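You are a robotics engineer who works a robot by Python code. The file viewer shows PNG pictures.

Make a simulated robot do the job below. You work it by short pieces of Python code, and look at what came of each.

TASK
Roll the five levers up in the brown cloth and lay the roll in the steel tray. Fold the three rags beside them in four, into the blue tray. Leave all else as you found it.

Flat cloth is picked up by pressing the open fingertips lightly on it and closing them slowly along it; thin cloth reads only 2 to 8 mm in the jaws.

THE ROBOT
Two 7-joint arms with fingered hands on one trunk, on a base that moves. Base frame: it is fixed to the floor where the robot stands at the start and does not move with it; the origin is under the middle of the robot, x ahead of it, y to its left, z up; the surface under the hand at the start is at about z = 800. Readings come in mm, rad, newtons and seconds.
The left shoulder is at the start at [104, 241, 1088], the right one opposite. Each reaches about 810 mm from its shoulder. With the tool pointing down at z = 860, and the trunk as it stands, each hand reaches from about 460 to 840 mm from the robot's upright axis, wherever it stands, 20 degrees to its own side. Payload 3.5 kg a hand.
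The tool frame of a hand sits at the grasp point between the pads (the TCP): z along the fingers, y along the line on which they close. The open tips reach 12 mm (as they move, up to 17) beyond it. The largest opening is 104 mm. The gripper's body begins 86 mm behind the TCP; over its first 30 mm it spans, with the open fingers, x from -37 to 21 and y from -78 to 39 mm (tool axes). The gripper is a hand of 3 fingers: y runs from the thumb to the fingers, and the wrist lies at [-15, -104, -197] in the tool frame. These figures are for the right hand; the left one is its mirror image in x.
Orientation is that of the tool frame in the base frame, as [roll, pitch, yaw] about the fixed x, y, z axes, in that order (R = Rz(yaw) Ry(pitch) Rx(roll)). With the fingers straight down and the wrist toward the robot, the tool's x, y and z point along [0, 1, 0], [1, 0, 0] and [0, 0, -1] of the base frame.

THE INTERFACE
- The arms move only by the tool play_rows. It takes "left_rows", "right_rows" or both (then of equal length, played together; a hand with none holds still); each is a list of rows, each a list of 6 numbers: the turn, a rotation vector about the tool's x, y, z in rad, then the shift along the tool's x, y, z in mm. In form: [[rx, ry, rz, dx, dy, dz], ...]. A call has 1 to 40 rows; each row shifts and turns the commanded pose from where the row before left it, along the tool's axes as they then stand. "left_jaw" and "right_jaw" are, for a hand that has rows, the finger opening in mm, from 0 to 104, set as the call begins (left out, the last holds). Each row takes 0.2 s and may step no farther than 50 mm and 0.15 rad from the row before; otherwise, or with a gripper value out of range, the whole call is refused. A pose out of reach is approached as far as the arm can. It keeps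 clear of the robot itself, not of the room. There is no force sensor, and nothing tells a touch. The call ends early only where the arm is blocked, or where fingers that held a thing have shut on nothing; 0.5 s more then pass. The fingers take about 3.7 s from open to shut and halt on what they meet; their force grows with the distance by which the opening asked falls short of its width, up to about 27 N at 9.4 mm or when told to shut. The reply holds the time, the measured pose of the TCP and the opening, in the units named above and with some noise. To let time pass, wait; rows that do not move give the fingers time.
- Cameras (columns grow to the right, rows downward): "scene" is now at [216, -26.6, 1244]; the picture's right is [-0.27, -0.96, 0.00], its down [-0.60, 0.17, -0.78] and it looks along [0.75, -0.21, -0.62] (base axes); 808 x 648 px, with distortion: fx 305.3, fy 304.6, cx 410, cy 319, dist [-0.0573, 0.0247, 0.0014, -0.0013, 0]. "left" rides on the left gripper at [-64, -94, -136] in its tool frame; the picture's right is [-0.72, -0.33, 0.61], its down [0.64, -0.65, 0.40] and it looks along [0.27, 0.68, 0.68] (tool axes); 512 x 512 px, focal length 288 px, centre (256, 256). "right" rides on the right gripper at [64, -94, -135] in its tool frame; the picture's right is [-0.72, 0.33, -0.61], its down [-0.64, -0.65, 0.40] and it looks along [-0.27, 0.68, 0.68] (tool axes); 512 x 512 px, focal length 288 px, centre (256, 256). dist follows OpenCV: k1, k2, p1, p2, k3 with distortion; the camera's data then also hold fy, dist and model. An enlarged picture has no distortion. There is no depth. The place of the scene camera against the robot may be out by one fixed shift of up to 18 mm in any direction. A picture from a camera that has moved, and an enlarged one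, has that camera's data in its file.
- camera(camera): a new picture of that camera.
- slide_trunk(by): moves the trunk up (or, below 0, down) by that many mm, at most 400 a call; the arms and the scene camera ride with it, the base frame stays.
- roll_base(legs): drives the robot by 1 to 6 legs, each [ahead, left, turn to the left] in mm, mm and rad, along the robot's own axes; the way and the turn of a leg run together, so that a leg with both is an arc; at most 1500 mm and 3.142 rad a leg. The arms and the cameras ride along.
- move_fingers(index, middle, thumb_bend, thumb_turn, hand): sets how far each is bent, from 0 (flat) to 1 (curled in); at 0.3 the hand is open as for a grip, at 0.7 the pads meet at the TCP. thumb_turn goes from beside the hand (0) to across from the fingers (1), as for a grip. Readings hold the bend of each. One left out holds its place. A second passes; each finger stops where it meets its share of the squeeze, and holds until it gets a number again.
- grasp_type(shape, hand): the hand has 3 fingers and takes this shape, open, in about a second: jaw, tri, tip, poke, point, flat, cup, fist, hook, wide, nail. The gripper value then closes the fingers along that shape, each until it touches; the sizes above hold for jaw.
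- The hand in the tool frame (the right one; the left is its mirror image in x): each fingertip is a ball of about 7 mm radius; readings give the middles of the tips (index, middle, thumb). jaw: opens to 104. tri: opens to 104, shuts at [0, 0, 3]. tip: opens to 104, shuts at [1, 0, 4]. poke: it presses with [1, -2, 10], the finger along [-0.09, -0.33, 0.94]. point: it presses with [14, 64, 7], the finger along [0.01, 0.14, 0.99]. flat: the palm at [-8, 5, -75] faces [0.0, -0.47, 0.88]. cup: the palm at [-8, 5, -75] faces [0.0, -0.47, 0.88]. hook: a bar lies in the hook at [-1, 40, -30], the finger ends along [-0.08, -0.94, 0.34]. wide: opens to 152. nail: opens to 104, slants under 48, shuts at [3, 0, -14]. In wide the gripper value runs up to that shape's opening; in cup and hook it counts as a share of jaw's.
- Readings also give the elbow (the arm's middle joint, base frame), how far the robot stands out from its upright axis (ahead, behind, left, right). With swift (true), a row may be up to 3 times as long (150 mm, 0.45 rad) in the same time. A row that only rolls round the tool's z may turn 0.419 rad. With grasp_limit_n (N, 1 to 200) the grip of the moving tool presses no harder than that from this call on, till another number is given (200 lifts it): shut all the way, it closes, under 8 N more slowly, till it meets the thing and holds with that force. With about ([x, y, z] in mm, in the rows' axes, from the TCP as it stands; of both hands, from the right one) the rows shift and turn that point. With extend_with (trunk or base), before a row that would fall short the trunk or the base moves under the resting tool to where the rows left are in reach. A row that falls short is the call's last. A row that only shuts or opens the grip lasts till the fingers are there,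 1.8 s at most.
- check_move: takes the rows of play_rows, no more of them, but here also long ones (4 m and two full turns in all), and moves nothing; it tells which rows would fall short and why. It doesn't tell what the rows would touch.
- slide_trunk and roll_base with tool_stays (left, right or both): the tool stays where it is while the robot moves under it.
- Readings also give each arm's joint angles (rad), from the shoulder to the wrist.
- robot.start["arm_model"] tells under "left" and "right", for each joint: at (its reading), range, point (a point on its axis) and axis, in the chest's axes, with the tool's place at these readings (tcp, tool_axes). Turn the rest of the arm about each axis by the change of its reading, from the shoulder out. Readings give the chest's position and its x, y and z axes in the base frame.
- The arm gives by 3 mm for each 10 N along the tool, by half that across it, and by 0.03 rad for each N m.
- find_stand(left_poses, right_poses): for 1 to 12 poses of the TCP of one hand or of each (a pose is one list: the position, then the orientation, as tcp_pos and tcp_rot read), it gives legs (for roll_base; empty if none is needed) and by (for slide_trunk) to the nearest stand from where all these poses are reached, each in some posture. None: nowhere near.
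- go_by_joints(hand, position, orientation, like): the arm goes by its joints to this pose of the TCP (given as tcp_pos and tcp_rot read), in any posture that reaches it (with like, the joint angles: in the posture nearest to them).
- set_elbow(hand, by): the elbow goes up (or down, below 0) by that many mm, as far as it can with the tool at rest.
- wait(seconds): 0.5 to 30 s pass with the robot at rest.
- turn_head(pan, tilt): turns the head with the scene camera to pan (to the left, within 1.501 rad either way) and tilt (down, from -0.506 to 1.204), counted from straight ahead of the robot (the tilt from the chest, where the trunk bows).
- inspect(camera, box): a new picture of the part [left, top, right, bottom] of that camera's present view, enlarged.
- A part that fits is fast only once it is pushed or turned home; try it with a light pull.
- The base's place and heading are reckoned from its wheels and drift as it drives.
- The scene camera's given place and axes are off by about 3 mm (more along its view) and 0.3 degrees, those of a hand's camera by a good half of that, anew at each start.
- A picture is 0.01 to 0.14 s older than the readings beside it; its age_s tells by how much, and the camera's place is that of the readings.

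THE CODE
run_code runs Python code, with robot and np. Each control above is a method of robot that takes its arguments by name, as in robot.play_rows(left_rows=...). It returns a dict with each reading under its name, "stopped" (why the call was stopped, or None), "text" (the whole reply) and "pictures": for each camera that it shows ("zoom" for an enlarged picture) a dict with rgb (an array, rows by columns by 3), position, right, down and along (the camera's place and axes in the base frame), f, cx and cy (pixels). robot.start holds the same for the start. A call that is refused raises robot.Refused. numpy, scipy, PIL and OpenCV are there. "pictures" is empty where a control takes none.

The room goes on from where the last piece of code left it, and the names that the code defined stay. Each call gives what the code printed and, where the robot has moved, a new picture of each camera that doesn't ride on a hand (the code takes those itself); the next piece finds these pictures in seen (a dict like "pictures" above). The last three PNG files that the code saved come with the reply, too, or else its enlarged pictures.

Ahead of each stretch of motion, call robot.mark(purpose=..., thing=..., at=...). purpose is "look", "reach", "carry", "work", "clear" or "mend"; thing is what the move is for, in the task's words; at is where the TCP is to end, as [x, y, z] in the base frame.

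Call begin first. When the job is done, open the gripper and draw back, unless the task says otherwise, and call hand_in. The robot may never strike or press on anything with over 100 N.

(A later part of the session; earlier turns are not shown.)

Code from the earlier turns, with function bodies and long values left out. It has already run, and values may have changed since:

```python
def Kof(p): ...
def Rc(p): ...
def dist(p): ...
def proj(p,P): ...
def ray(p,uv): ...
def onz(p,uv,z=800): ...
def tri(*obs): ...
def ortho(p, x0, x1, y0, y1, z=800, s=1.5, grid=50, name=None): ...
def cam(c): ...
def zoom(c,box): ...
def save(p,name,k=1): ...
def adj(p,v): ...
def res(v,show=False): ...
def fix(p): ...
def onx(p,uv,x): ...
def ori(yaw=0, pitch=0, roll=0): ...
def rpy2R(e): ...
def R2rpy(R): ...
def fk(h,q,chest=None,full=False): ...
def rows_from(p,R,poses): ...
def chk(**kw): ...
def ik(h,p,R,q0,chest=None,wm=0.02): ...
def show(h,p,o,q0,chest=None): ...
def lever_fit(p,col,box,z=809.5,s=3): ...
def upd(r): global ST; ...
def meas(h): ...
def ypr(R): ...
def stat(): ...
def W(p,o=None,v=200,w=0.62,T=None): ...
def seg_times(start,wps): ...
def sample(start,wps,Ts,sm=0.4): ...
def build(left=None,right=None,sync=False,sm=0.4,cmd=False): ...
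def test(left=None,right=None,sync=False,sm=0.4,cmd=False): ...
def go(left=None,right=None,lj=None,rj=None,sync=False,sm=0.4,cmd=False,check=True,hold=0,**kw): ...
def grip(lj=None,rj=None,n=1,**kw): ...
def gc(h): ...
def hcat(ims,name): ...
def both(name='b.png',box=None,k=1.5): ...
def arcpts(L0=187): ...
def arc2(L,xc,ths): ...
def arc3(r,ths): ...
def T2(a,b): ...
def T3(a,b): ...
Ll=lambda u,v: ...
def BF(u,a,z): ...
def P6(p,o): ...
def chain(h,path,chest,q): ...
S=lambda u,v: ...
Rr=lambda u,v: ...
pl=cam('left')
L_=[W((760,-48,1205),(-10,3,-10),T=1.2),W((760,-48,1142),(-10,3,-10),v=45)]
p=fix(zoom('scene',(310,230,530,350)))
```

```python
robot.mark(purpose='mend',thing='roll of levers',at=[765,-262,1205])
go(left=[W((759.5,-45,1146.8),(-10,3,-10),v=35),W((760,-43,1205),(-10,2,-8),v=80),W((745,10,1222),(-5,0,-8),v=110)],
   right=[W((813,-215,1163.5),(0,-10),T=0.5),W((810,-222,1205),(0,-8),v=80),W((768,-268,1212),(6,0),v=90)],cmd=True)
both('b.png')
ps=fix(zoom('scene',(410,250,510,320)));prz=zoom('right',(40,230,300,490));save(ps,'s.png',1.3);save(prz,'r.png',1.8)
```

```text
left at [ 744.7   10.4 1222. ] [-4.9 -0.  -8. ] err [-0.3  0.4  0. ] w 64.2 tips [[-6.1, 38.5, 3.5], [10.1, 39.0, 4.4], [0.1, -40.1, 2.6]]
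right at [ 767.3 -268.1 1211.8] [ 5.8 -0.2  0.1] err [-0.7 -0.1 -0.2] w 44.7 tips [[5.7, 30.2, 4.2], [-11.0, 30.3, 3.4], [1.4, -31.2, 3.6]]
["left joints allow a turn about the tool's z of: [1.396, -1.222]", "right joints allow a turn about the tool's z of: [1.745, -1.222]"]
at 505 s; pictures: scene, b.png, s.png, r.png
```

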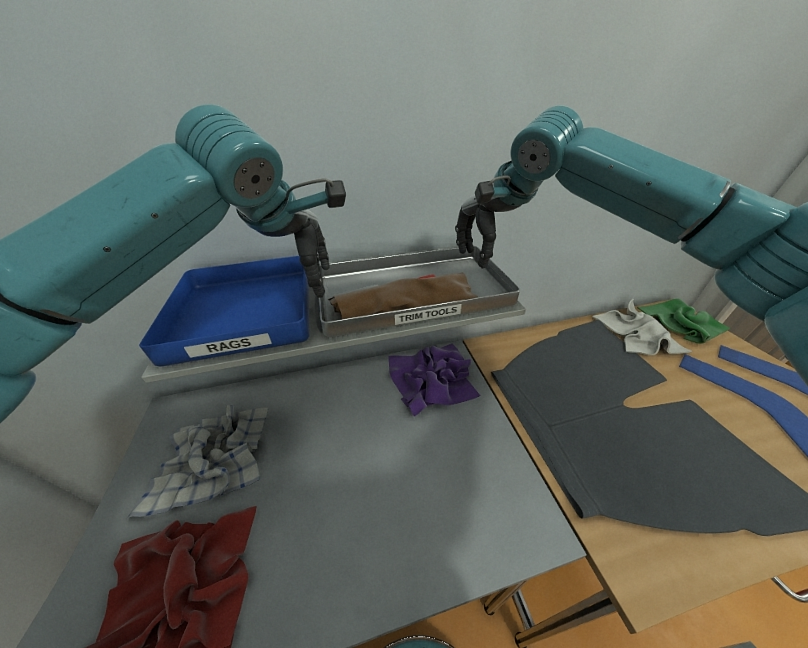

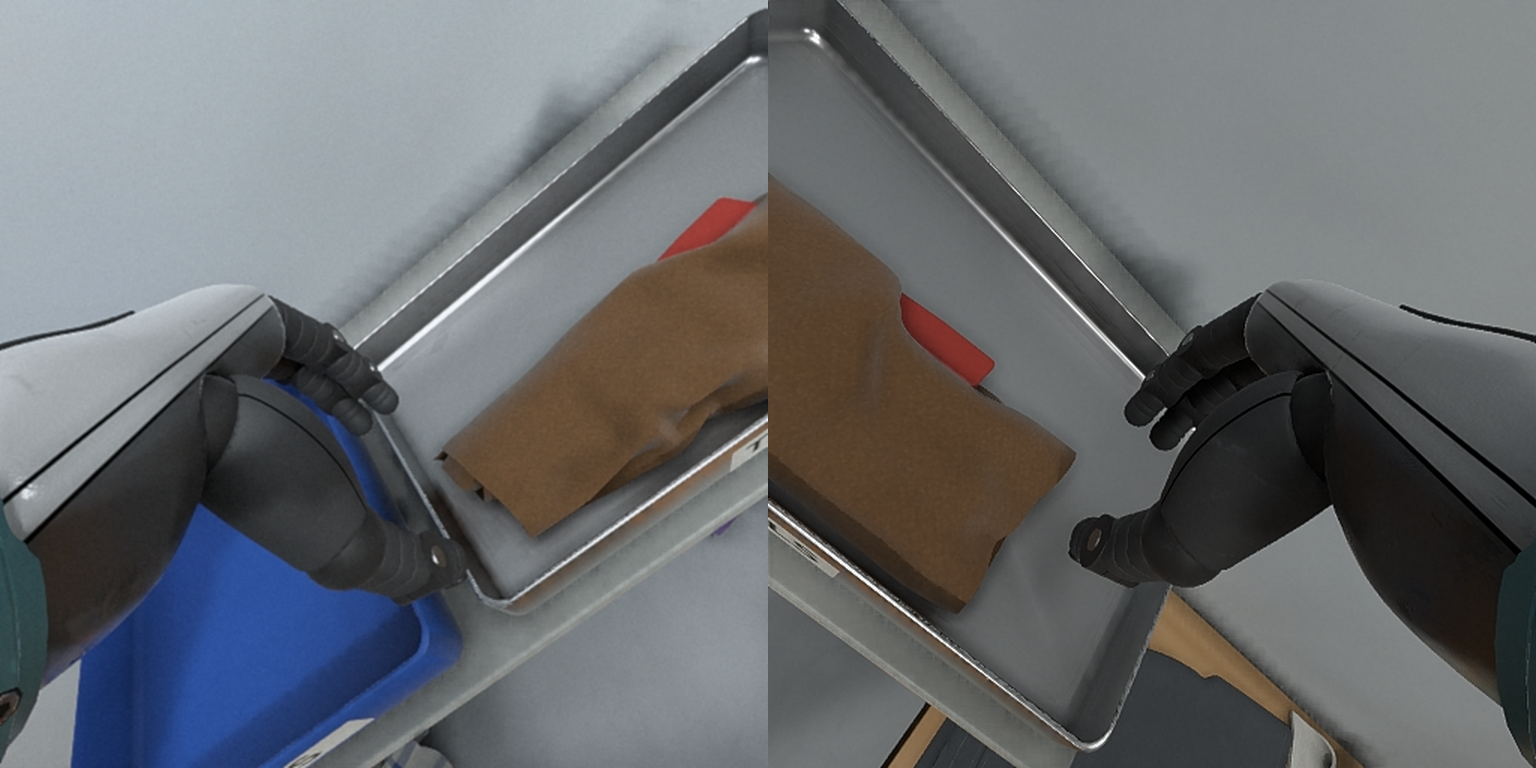

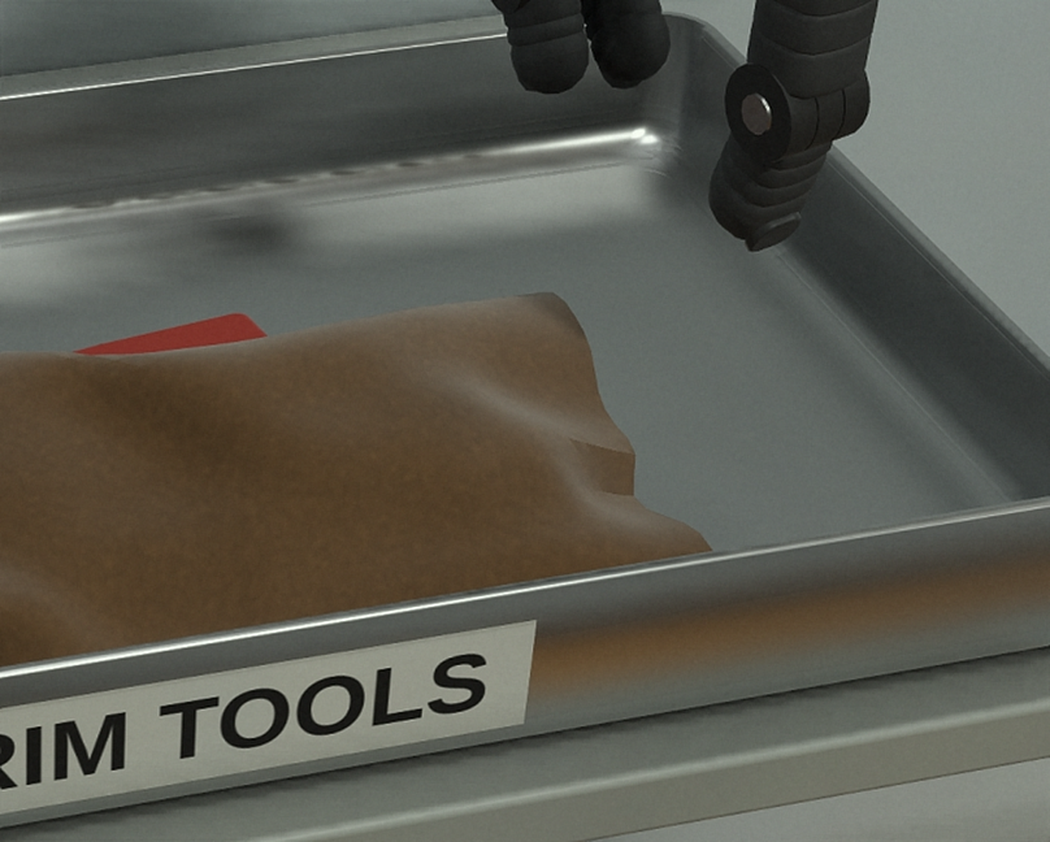

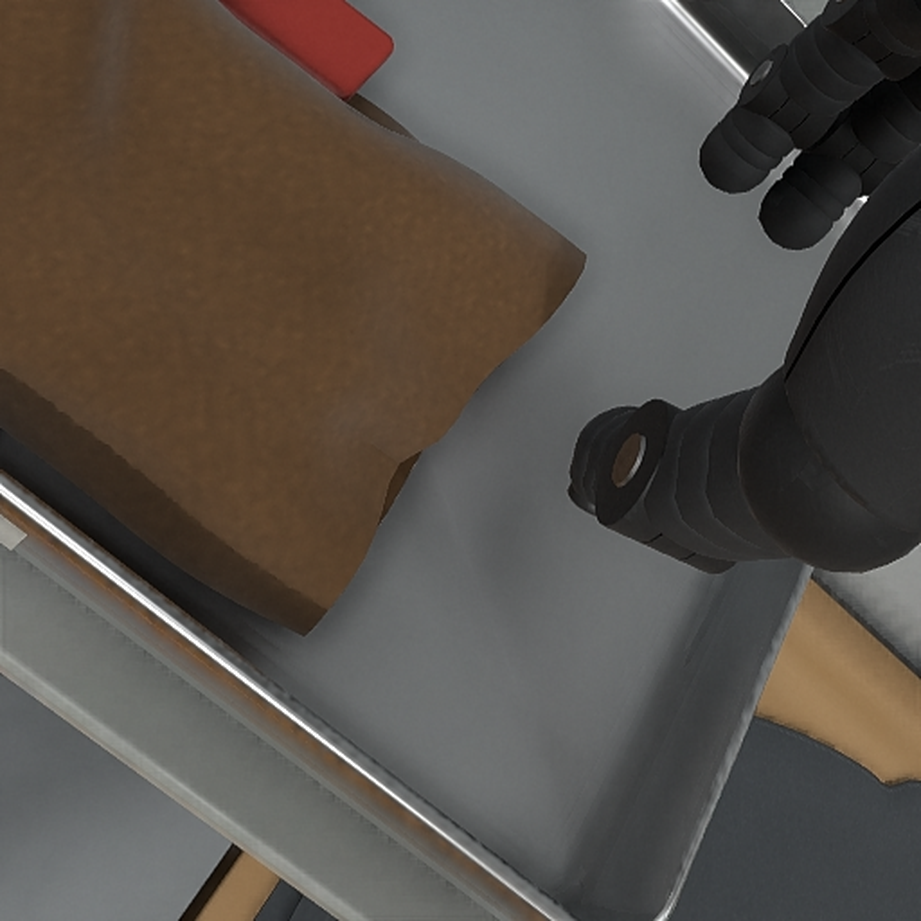

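```python
stat()
ps=fix(zoom('scene',(400,230,600,350)))
save(ps,'a.png',1)
both('b.png')
p=fix(cam('scene')); save(p,'c.png',1.5)
```

```text
left [ 744.7   10.4 1222. ] [-4.9 -0.  -8. ] w 64.2 tips [[-6.1, 38.5, 3.5], [10.1, 39.0, 4.4], [0.1, -40.1, 2.6]] q [1.574, 0.213, -1.129, 1.356, 0.948, -1.506, 0.977] elb [502.0, 278.0, 1309.0]
right [ 767.3 -268.1 1211.8] [ 5.8 -0.2  0.1] w 44.7 tips [[5.7, 30.2, 4.2], [-11.0, 30.3, 3.4], [1.4, -31.2, 3.6]] q [1.702, 0.784, -1.361, 1.426, 1.253, -1.283, 0.553] elb [434.0, -434.0, 1336.0]
t 505.0 base [159.2, -1.9, 0.002] chest [182.0, -0.5, 1313.9] [0.9983, 0.0, -0.0575] trunk [-406.0, 349.0]
at 505 s; pictures: a.png, b.png, c.png
```

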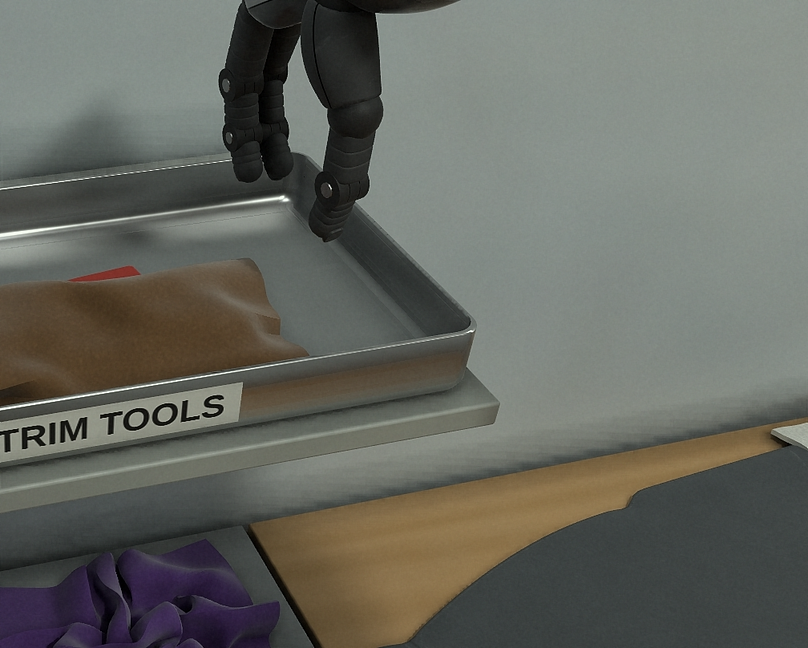

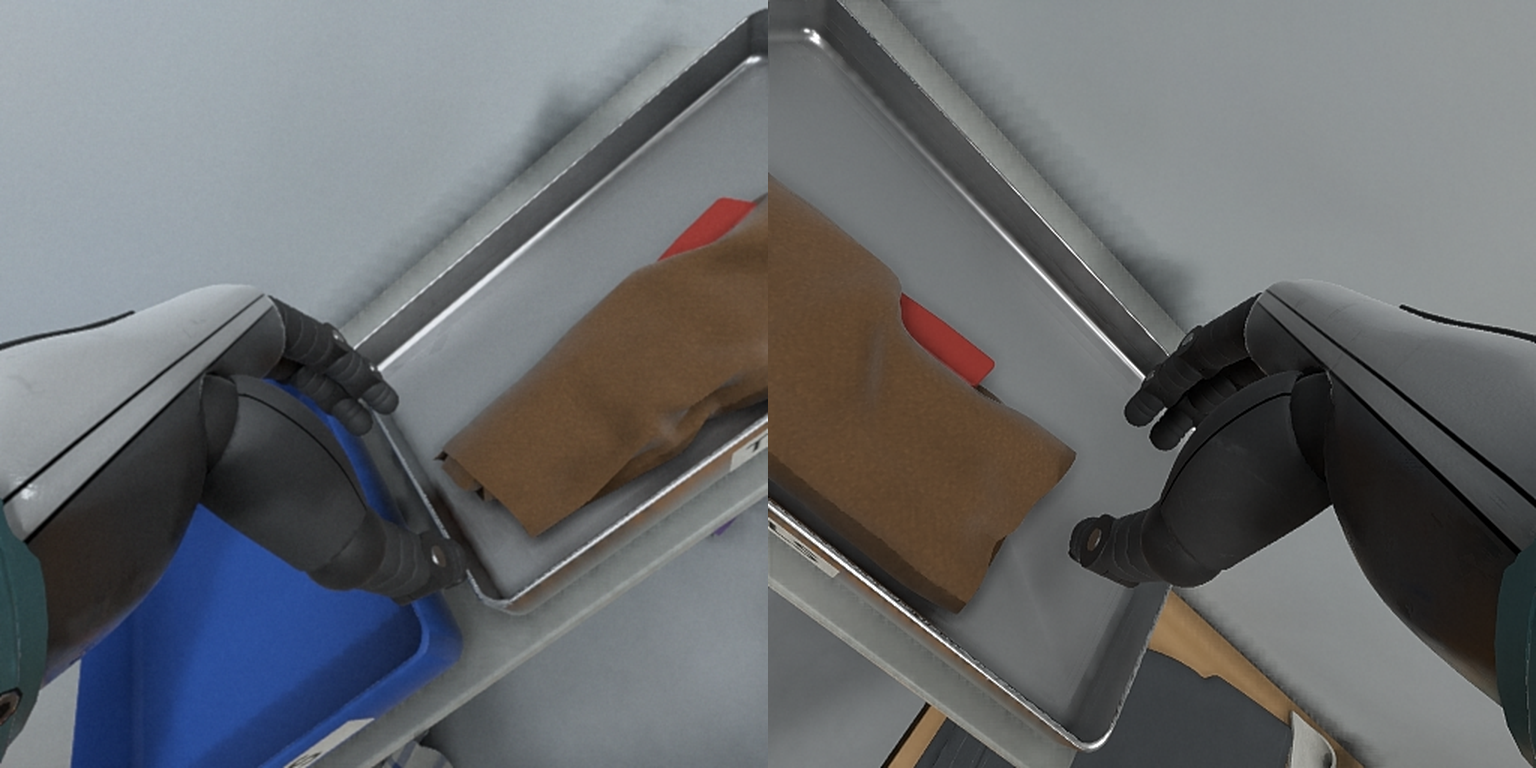

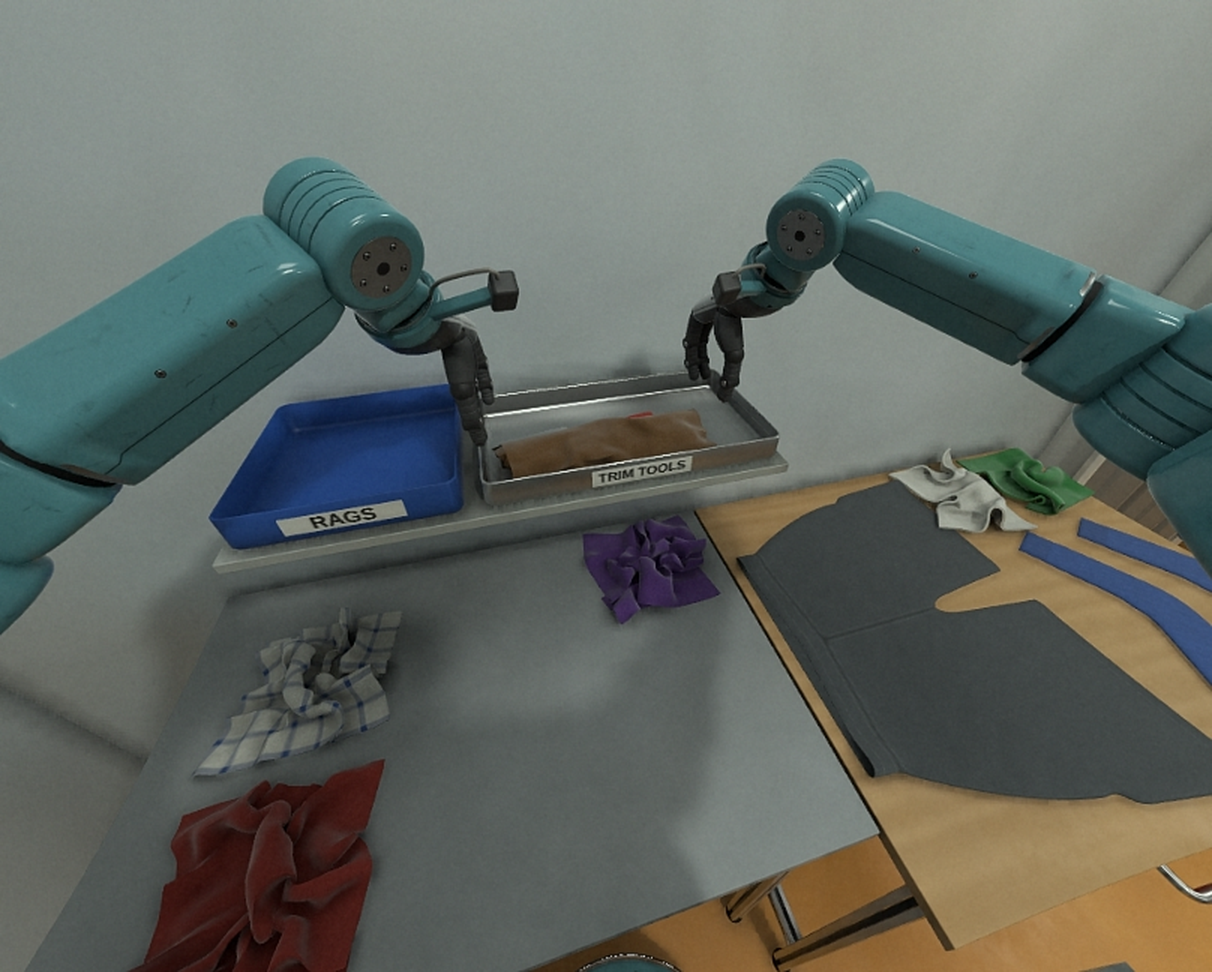

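```python
pl=zoom('left',(270,250,400,380)); save(pl,'a.png',1.6)
pr=zoom('right',(50,160,190,300)); save(pr,'b.png',1.6)
pl2=zoom('left',(400,100,512,212)); save(pl2,'c.png',1.6)
import inspect as I
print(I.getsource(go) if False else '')
```

```text
at 505 s; pictures: a.png, b.png, c.png
```

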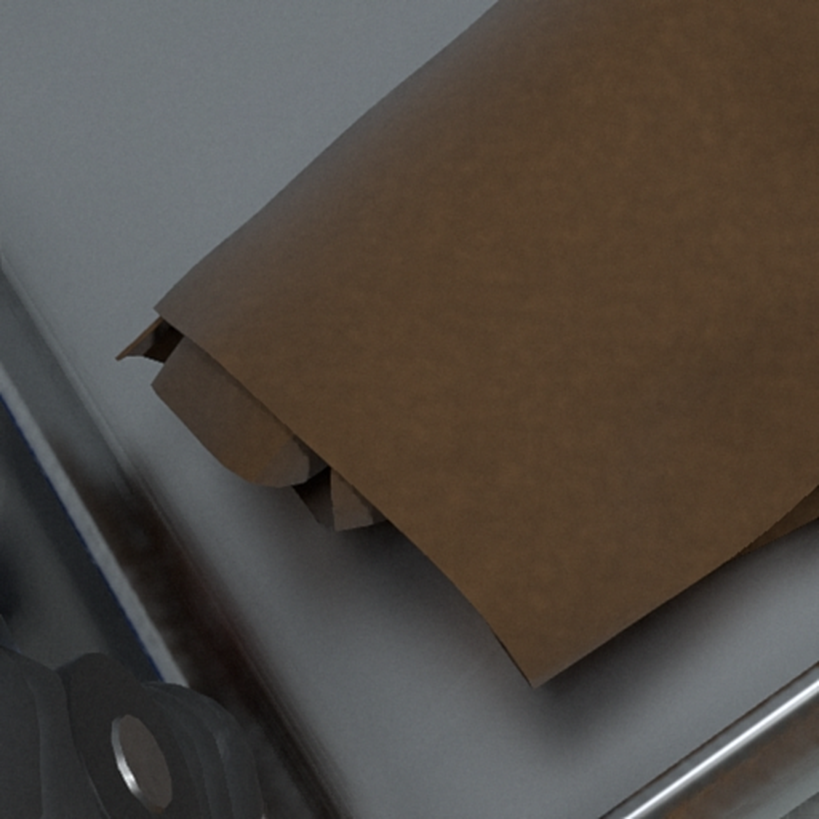

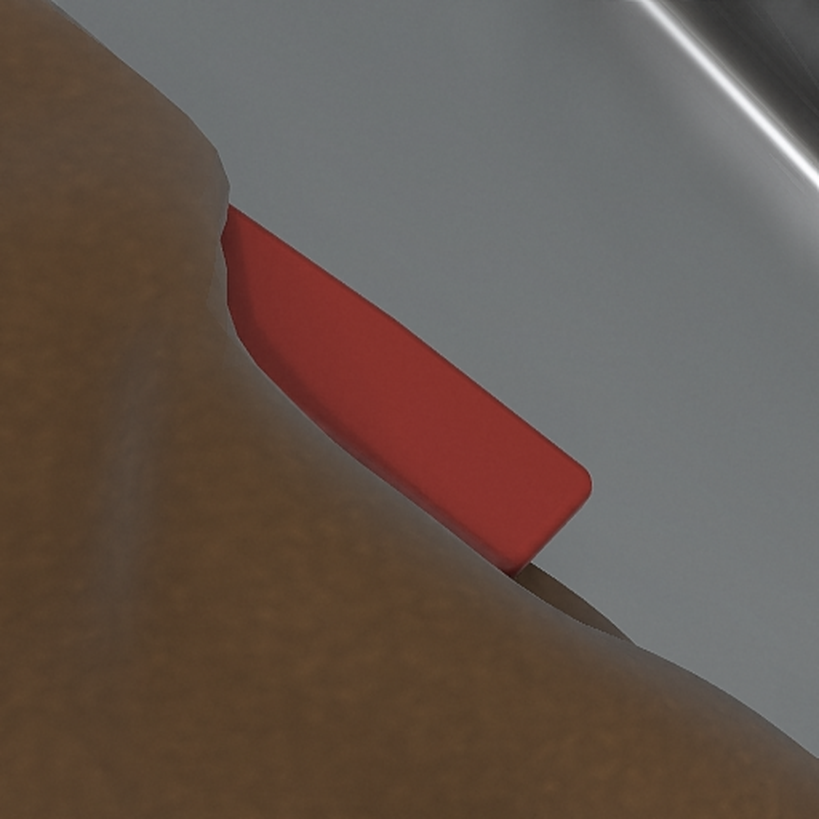

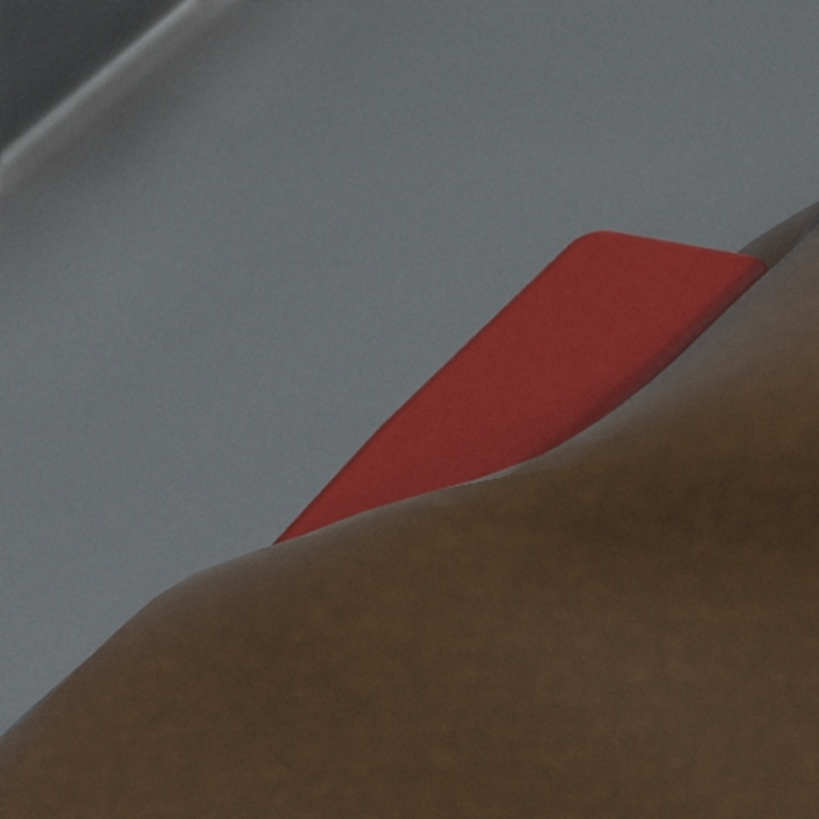

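```python
ps=fix(zoom('scene',(410,270,490,334))); save(ps,'a.png',1.5)
pr=zoom('right',(60,230,240,410)); save(pr,'b.png',2)
pm=fix(zoom('scene',(315,275,395,339))); save(pm,'c.png',1.5)
print(ps['position'],pr['position'])
```

```text
[ 300.7  -11.  1468.3] [ 668.3 -214.7 1347.3]
at 505 s; pictures: a.png, b.png, c.png
```

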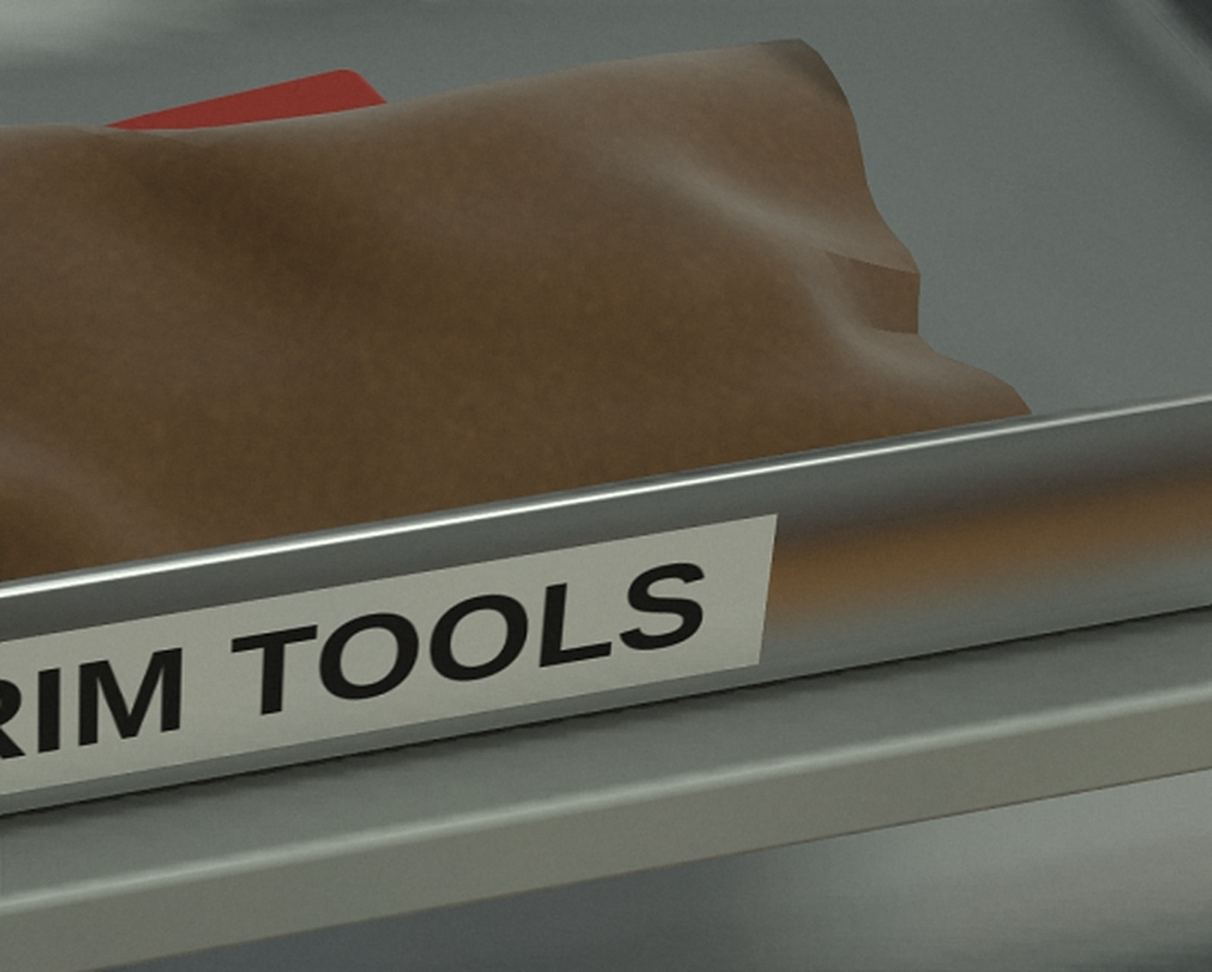

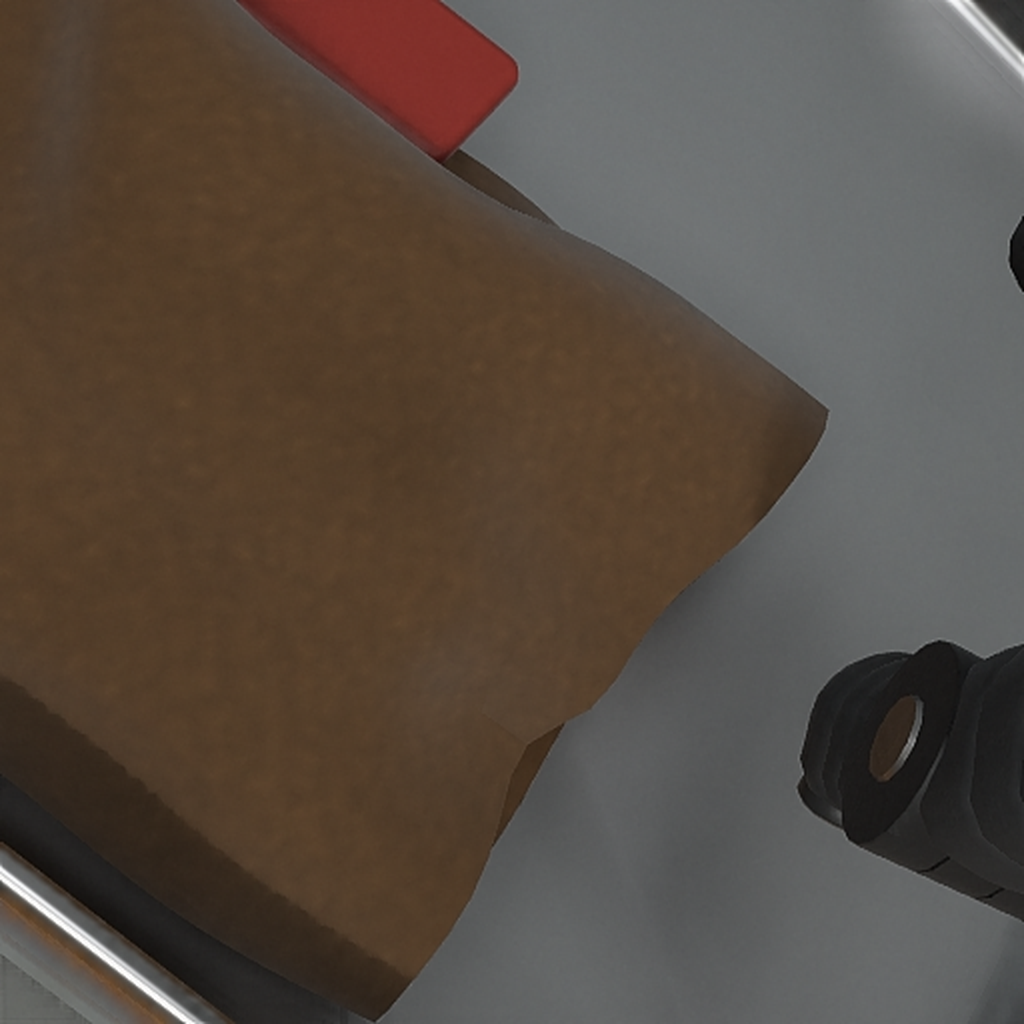

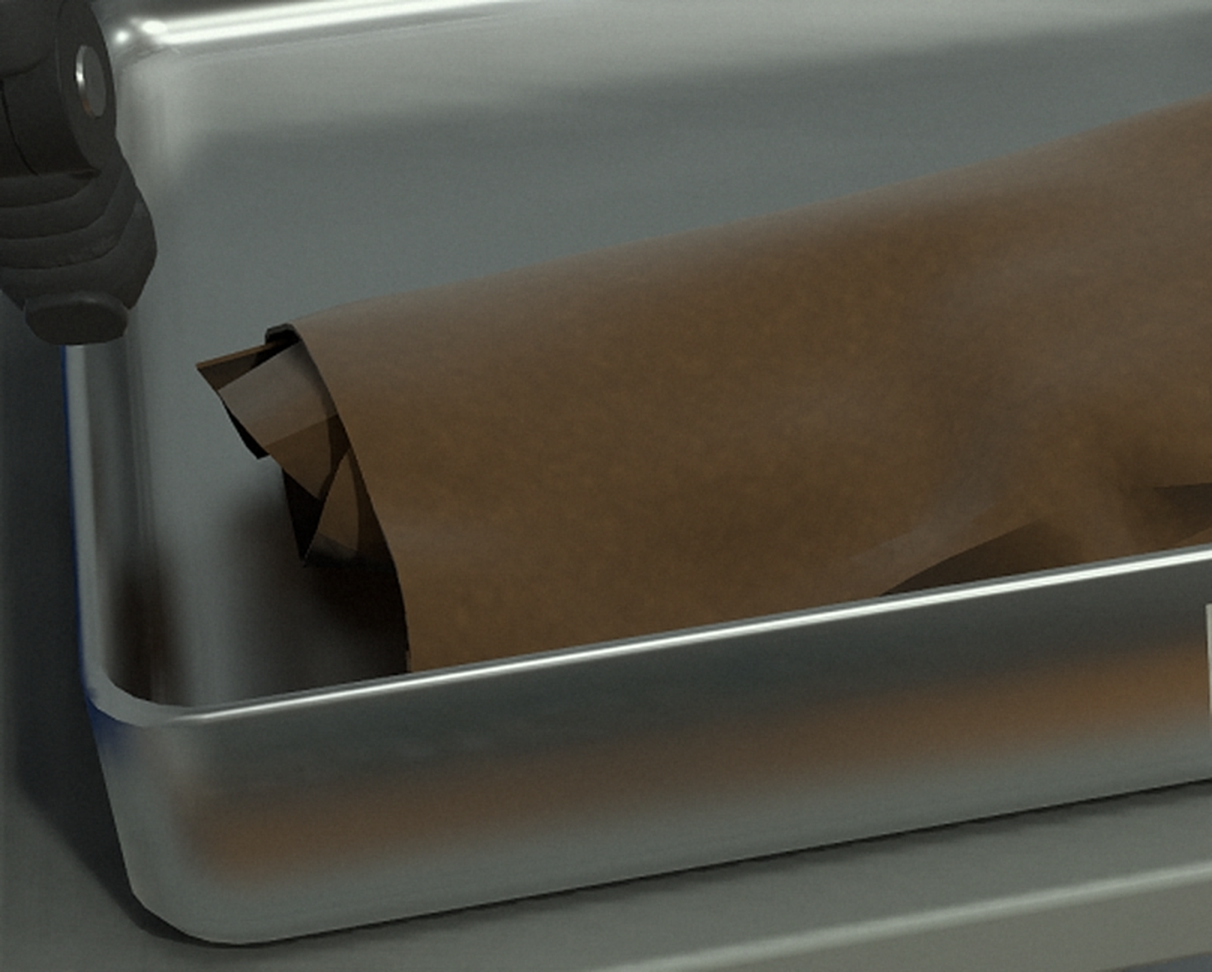

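```python
def T2(a,b): 
    return tri((ps,np.array(a)/1.5),(pr,np.array(b)/2))
print('far corner',T2((800,40),(828,410)))
print('kink top',T2((919,273),(588,710)),T2((919,273),(527,744)))
print('kink low',T2((918,334),(512,780)),T2((918,334),(527,744)))
print('blade tip',T2((350,70),(515,65)))
for z in (1140,1150,1160):
    print(z,[np.round(onz(pr,np.array(u)/2,z)) for u in [(828,410),(760,520),(670,605),(588,710),(495,845),(378,1020),(445,160),(560,228)]])
print(np.round(onz(pm,np.array((300,325))/1.5,1160)),np.round(onz(pm,np.array((197,365))/1.5,1150)))
print(go.__doc__, test.__doc__)
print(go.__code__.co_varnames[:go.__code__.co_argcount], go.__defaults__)
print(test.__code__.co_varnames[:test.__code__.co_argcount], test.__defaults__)
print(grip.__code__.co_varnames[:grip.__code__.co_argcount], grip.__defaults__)
```

```text
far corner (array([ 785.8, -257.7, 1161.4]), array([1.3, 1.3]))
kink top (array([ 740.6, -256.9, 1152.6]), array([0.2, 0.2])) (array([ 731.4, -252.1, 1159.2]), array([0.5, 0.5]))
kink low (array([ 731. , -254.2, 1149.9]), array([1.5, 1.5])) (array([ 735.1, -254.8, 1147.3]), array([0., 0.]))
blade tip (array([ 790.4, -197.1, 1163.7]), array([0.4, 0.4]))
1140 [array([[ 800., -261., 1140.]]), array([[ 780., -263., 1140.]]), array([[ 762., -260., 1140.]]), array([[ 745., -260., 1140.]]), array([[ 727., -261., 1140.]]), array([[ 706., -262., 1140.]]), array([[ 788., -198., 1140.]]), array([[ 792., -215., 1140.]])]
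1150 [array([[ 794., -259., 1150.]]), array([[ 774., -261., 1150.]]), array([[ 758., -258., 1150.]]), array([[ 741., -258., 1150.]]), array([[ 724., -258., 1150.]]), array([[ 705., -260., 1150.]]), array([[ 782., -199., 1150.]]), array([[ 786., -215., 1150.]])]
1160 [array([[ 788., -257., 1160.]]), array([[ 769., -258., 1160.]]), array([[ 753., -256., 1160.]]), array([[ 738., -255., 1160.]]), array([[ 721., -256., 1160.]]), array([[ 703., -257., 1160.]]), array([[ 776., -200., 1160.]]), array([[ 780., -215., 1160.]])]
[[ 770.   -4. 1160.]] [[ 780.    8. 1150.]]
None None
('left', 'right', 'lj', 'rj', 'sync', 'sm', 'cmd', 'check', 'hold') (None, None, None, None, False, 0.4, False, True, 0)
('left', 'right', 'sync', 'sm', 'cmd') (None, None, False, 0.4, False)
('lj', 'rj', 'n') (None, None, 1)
at 505 s; pictures: none, as the robot has not moved
```

```python
def tipw(h,o,w,which):
    # offset of a ball centre from the TCP, base axes
    R=ori(*o); s=1 if h=='right' else -1
    loc={'t':[0,-(w/2+7.5),3],'i':[6*s,w/2+7,3.5],'m':[-11*s,w/2+7,4]}[which]
    return R@np.array(loc)
print(ori(0,0,0))
for lo,w,dig in [((0,0,-45),50,'t'),((-15,0,-35),50,'t'),((-30,5,-30),50,'t'),((-40,-15,-20),64,'i')]:
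    tcp=np.array([783,-212,1154])-tipw('left',lo,w,dig)
    print(lo,np.round(tcp))
    test(left=[W(tcp+[0,0,45],lo),W(tcp,lo)],right=[W((772,-244,1150),(5,0,22))])
```

```text
[[ 0.  1.  0.]
 [ 1.  0.  0.]
 [ 0.  0. -1.]]
(0, 0, -45) [ 816. -210. 1156.]
(-15, 0, -35) [ 815. -219. 1156.]
(-30, 5, -30) [ 812. -227. 1159.]
(-40, -15, -20) [ 759. -183. 1165.]
at 505 s; pictures: scene
```

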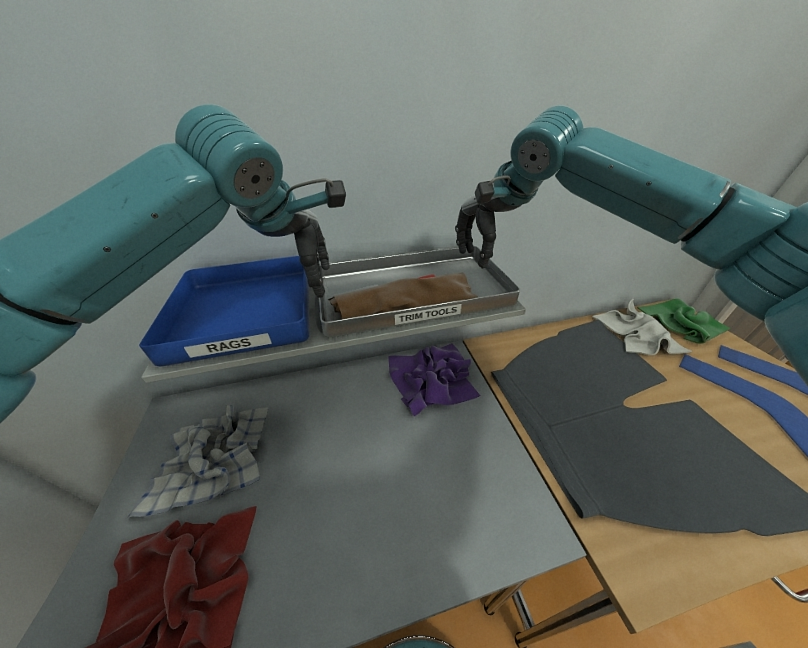

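```python
for lo,w,dig in [((0,0,-45),50,'t'),((-15,0,-35),50,'t'),((-30,5,-30),50,'t'),((-40,-15,-20),64,'i')]:
    tcp=np.array([783,-212,1154])-tipw('left',lo,w,dig)
    print(lo,np.round(tcp))
    print(test(left=[W(tcp+[0,0,45],lo),W(tcp,lo)],right=[W((772,-244,1150),(5,0,22))]))
```

```text
(0, 0, -45) [ 816. -210. 1156.]
left hand would fall short: row 7, 8 (row 7: joint 2 at its end (1 is at the shoulder); short by 5.0 mm and 0.0 rad; the last pose is in reach with the trunk moved by -50.0 mm; with extend_with the robot looks for a place from which the rows are in reach)
(-15, 0, -35) [ 815. -219. 1156.]
left hand would fall short: row 6, 7, 8 (row 6: joint 2 at its end (1 is at the shoulder); short by 8.0 mm and 0.017 rad; no clear posture reaches the last pose from here; it does with the base 100.0 mm ahead and 0.0 to the left; with extend_with the robot looks for a place from which the rows are in reach)
(-30, 5, -30) [ 812. -227. 1159.]
left hand would fall short: row 6, 7, 8 (row 6: the arm is stretched; short by 20.0 mm and 0.052 rad; no clear posture reaches the last pose from here; it does with the base 71.0 mm ahead and -71.0 to the left and the trunk moved by -150.0; with extend_with the robot looks for a place from which the rows are in reach)
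(-40, -15, -20) [ 759. -183. 1165.]
left hand would fall short: row 5, 6, 7, 8 (row 5: the arm is stretched; short by 20.0 mm and 0.07 rad; no clear posture reaches the last pose from here; it does with the base 200.0 mm ahead and 0.0 to the left; with extend_with the robot looks for a place from which the rows are in reach)
at 505 s; pictures: scene
```

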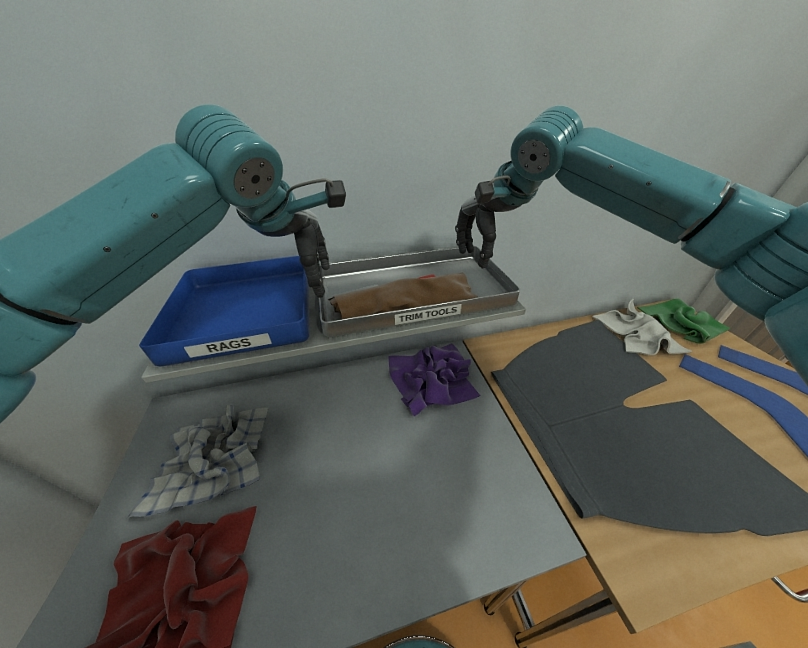

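```python
for lo,w,dig in [((0,0,-50),30,'t'),((10,0,-45),30,'t'),((0,10,-45),30,'t'),((-10,10,-45),30,'t'),((0,0,-55),30,'t'),((0,0,-40),4,'t'),((-15,15,-40),4,'t'),((0,0,-45),4,'m')]:
    tcp=np.array([783,-212,1154])-tipw('left',lo,w,dig)
    print(lo,w,np.round(tcp))
    print('   ',test(left=[W(tcp+[0,10,35],lo),W(tcp,lo)],right=[W((772,-244,1150),(5,0,22))])[:200])
```

```text
(0, 0, -50) 30 [ 806. -210. 1156.]
    every row is in reach
(10, 0, -45) 30 [ 805. -206. 1156.]
    every row is in reach
(0, 10, -45) 30 [ 805. -210. 1160.]
    every row is in reach
(-10, 10, -45) 30 [ 805. -214. 1160.]
    every row is in reach
(0, 0, -55) 30 [ 806. -210. 1156.]
    every row is in reach
(0, 0, -40) 4 [ 792. -210. 1156.]
    every row is in reach
(-15, 15, -40) 4 [ 792. -212. 1159.]
    every row is in reach
(0, 0, -45) 4 [ 774. -217. 1165.]
    every row is in reach
at 505 s; pictures: scene
```

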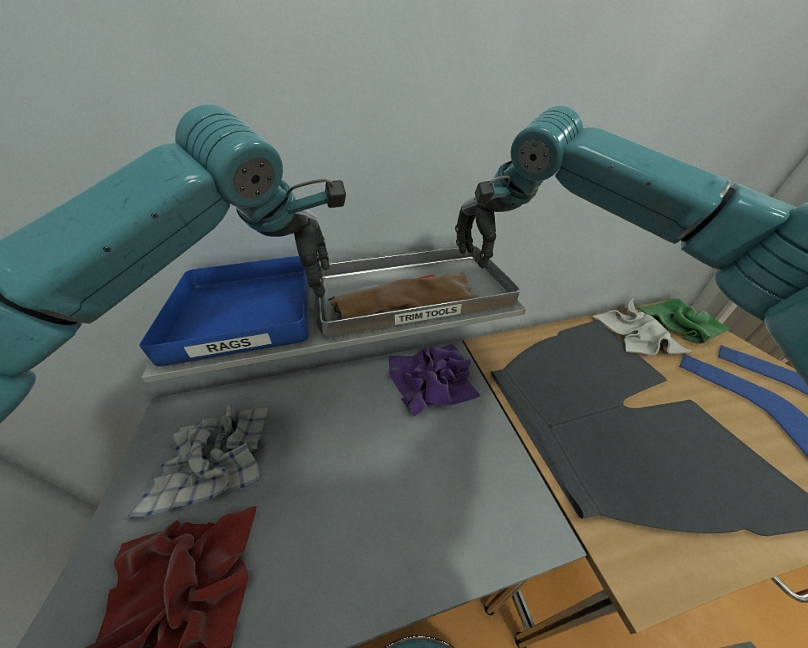

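```python
robot.mark(purpose='mend',thing='brown cloth (end of the roll)',at=[773,-245,1150])
go(left=[W((800,-150,1215),(3,0,-45),v=160)],right=[W((773,-252,1182),(5,0,20),v=120),W((773,-245,1150.5),(5,0,20),v=60)],lj=30,rj=48)
both('a.png')
stat()
```

```text
left at [ 799.4 -150.4 1214.6] [  2.8   0.  -44.7] err [-0.6 -0.4 -0.4] w 29.7 tips [[-6.7, 22.0, 4.5], [11.4, 21.7, 4.5], [-0.2, -22.9, 3.0]]
right at [ 773.9 -244.6 1151.2] [ 5.   0.1 19.8] err [0.9 0.4 0.7] w 45.5 tips [[5.7, 30.2, 4.2], [-12.3, 30.4, 3.9], [0.0, -30.3, 3.0]]
["left joints allow a turn about the tool's z of: [0.524, -0.524]", "right joints allow a turn about the tool's z of: [1.745, -1.047]"]
left [ 799.4 -150.4 1214.6] [  2.8   0.  -44.7] w 29.7 tips [[-6.7, 22.0, 4.5], [11.4, 21.7, 4.5], [-0.2, -22.9, 3.0]] q [1.497, -0.072, -1.138, 0.918, 0.965, -0.887, 1.286] elb [500.0, 192.0, 1283.0]
right [ 773.9 -244.6 1151.2] [ 5.   0.1 19.8] w 45.5 tips [[5.7, 30.2, 4.2], [-12.3, 30.4, 3.9], [0.0, -30.3, 3.0]] q [1.513, 0.841, -1.314, 1.382, 1.452, -1.0, 0.553] elb [423.0, -447.0, 1292.0]
t 507.0 base [159.2, -1.9, 0.002] chest [182.3, -0.4, 1311.8] [0.9983, 0.0, -0.0585] trunk [-406.0, 349.0]
at 508 s; pictures: scene, a.png
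```

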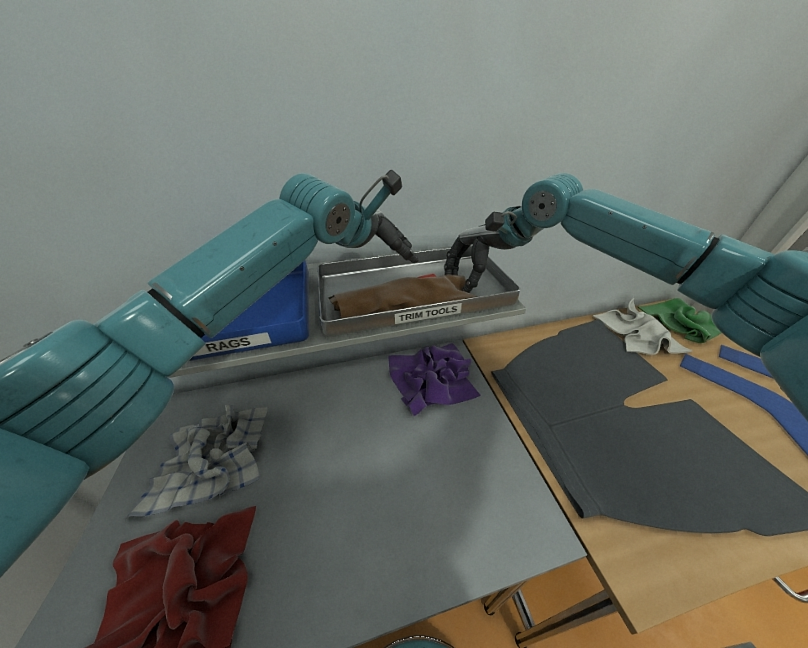

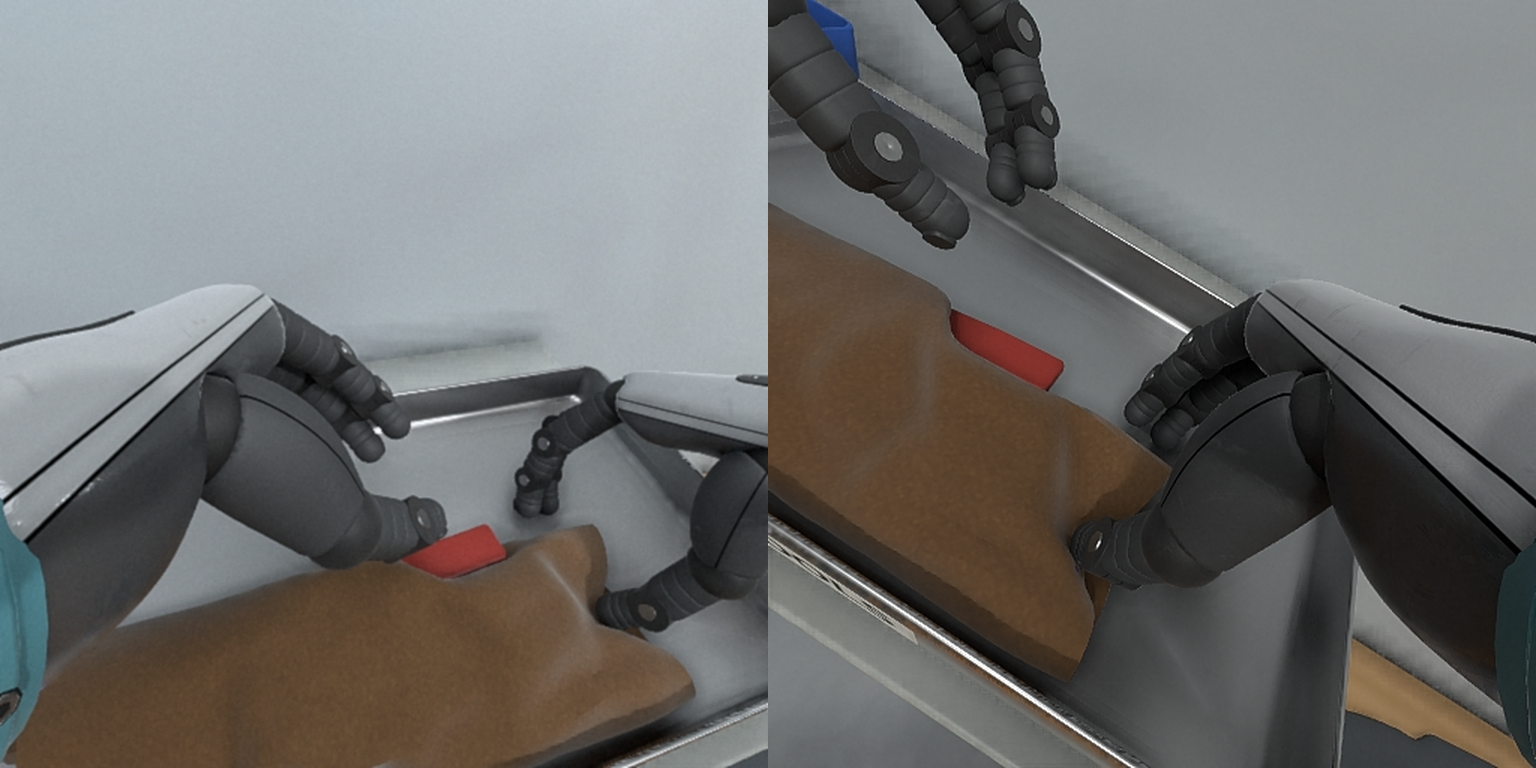

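```python
go(right=[W((769,-241,1150.5),(5,0,20),T=0.8)],rj=0,cmd=True,hold=5,grasp_limit_n=18)
pl=zoom('left',(250,280,480,510)); pr=zoom('right',(110,190,340,420))
save(pl,'a.png',1.6); save(pr,'b.png',1.6)
```

```text
right at [ 769.4 -240.8 1150.8] [ 5.   0.1 19.8] err [0.4 0.2 0.3] w 0.0 tips [[5.6, 3.6, 4.1], [-10.5, 1.1, 3.6], [-0.7, -8.5, 3.9]]
["right joints allow a turn about the tool's z of: [1.745, -1.047]"]
at 513 s; pictures: scene, a.png, b.png
```

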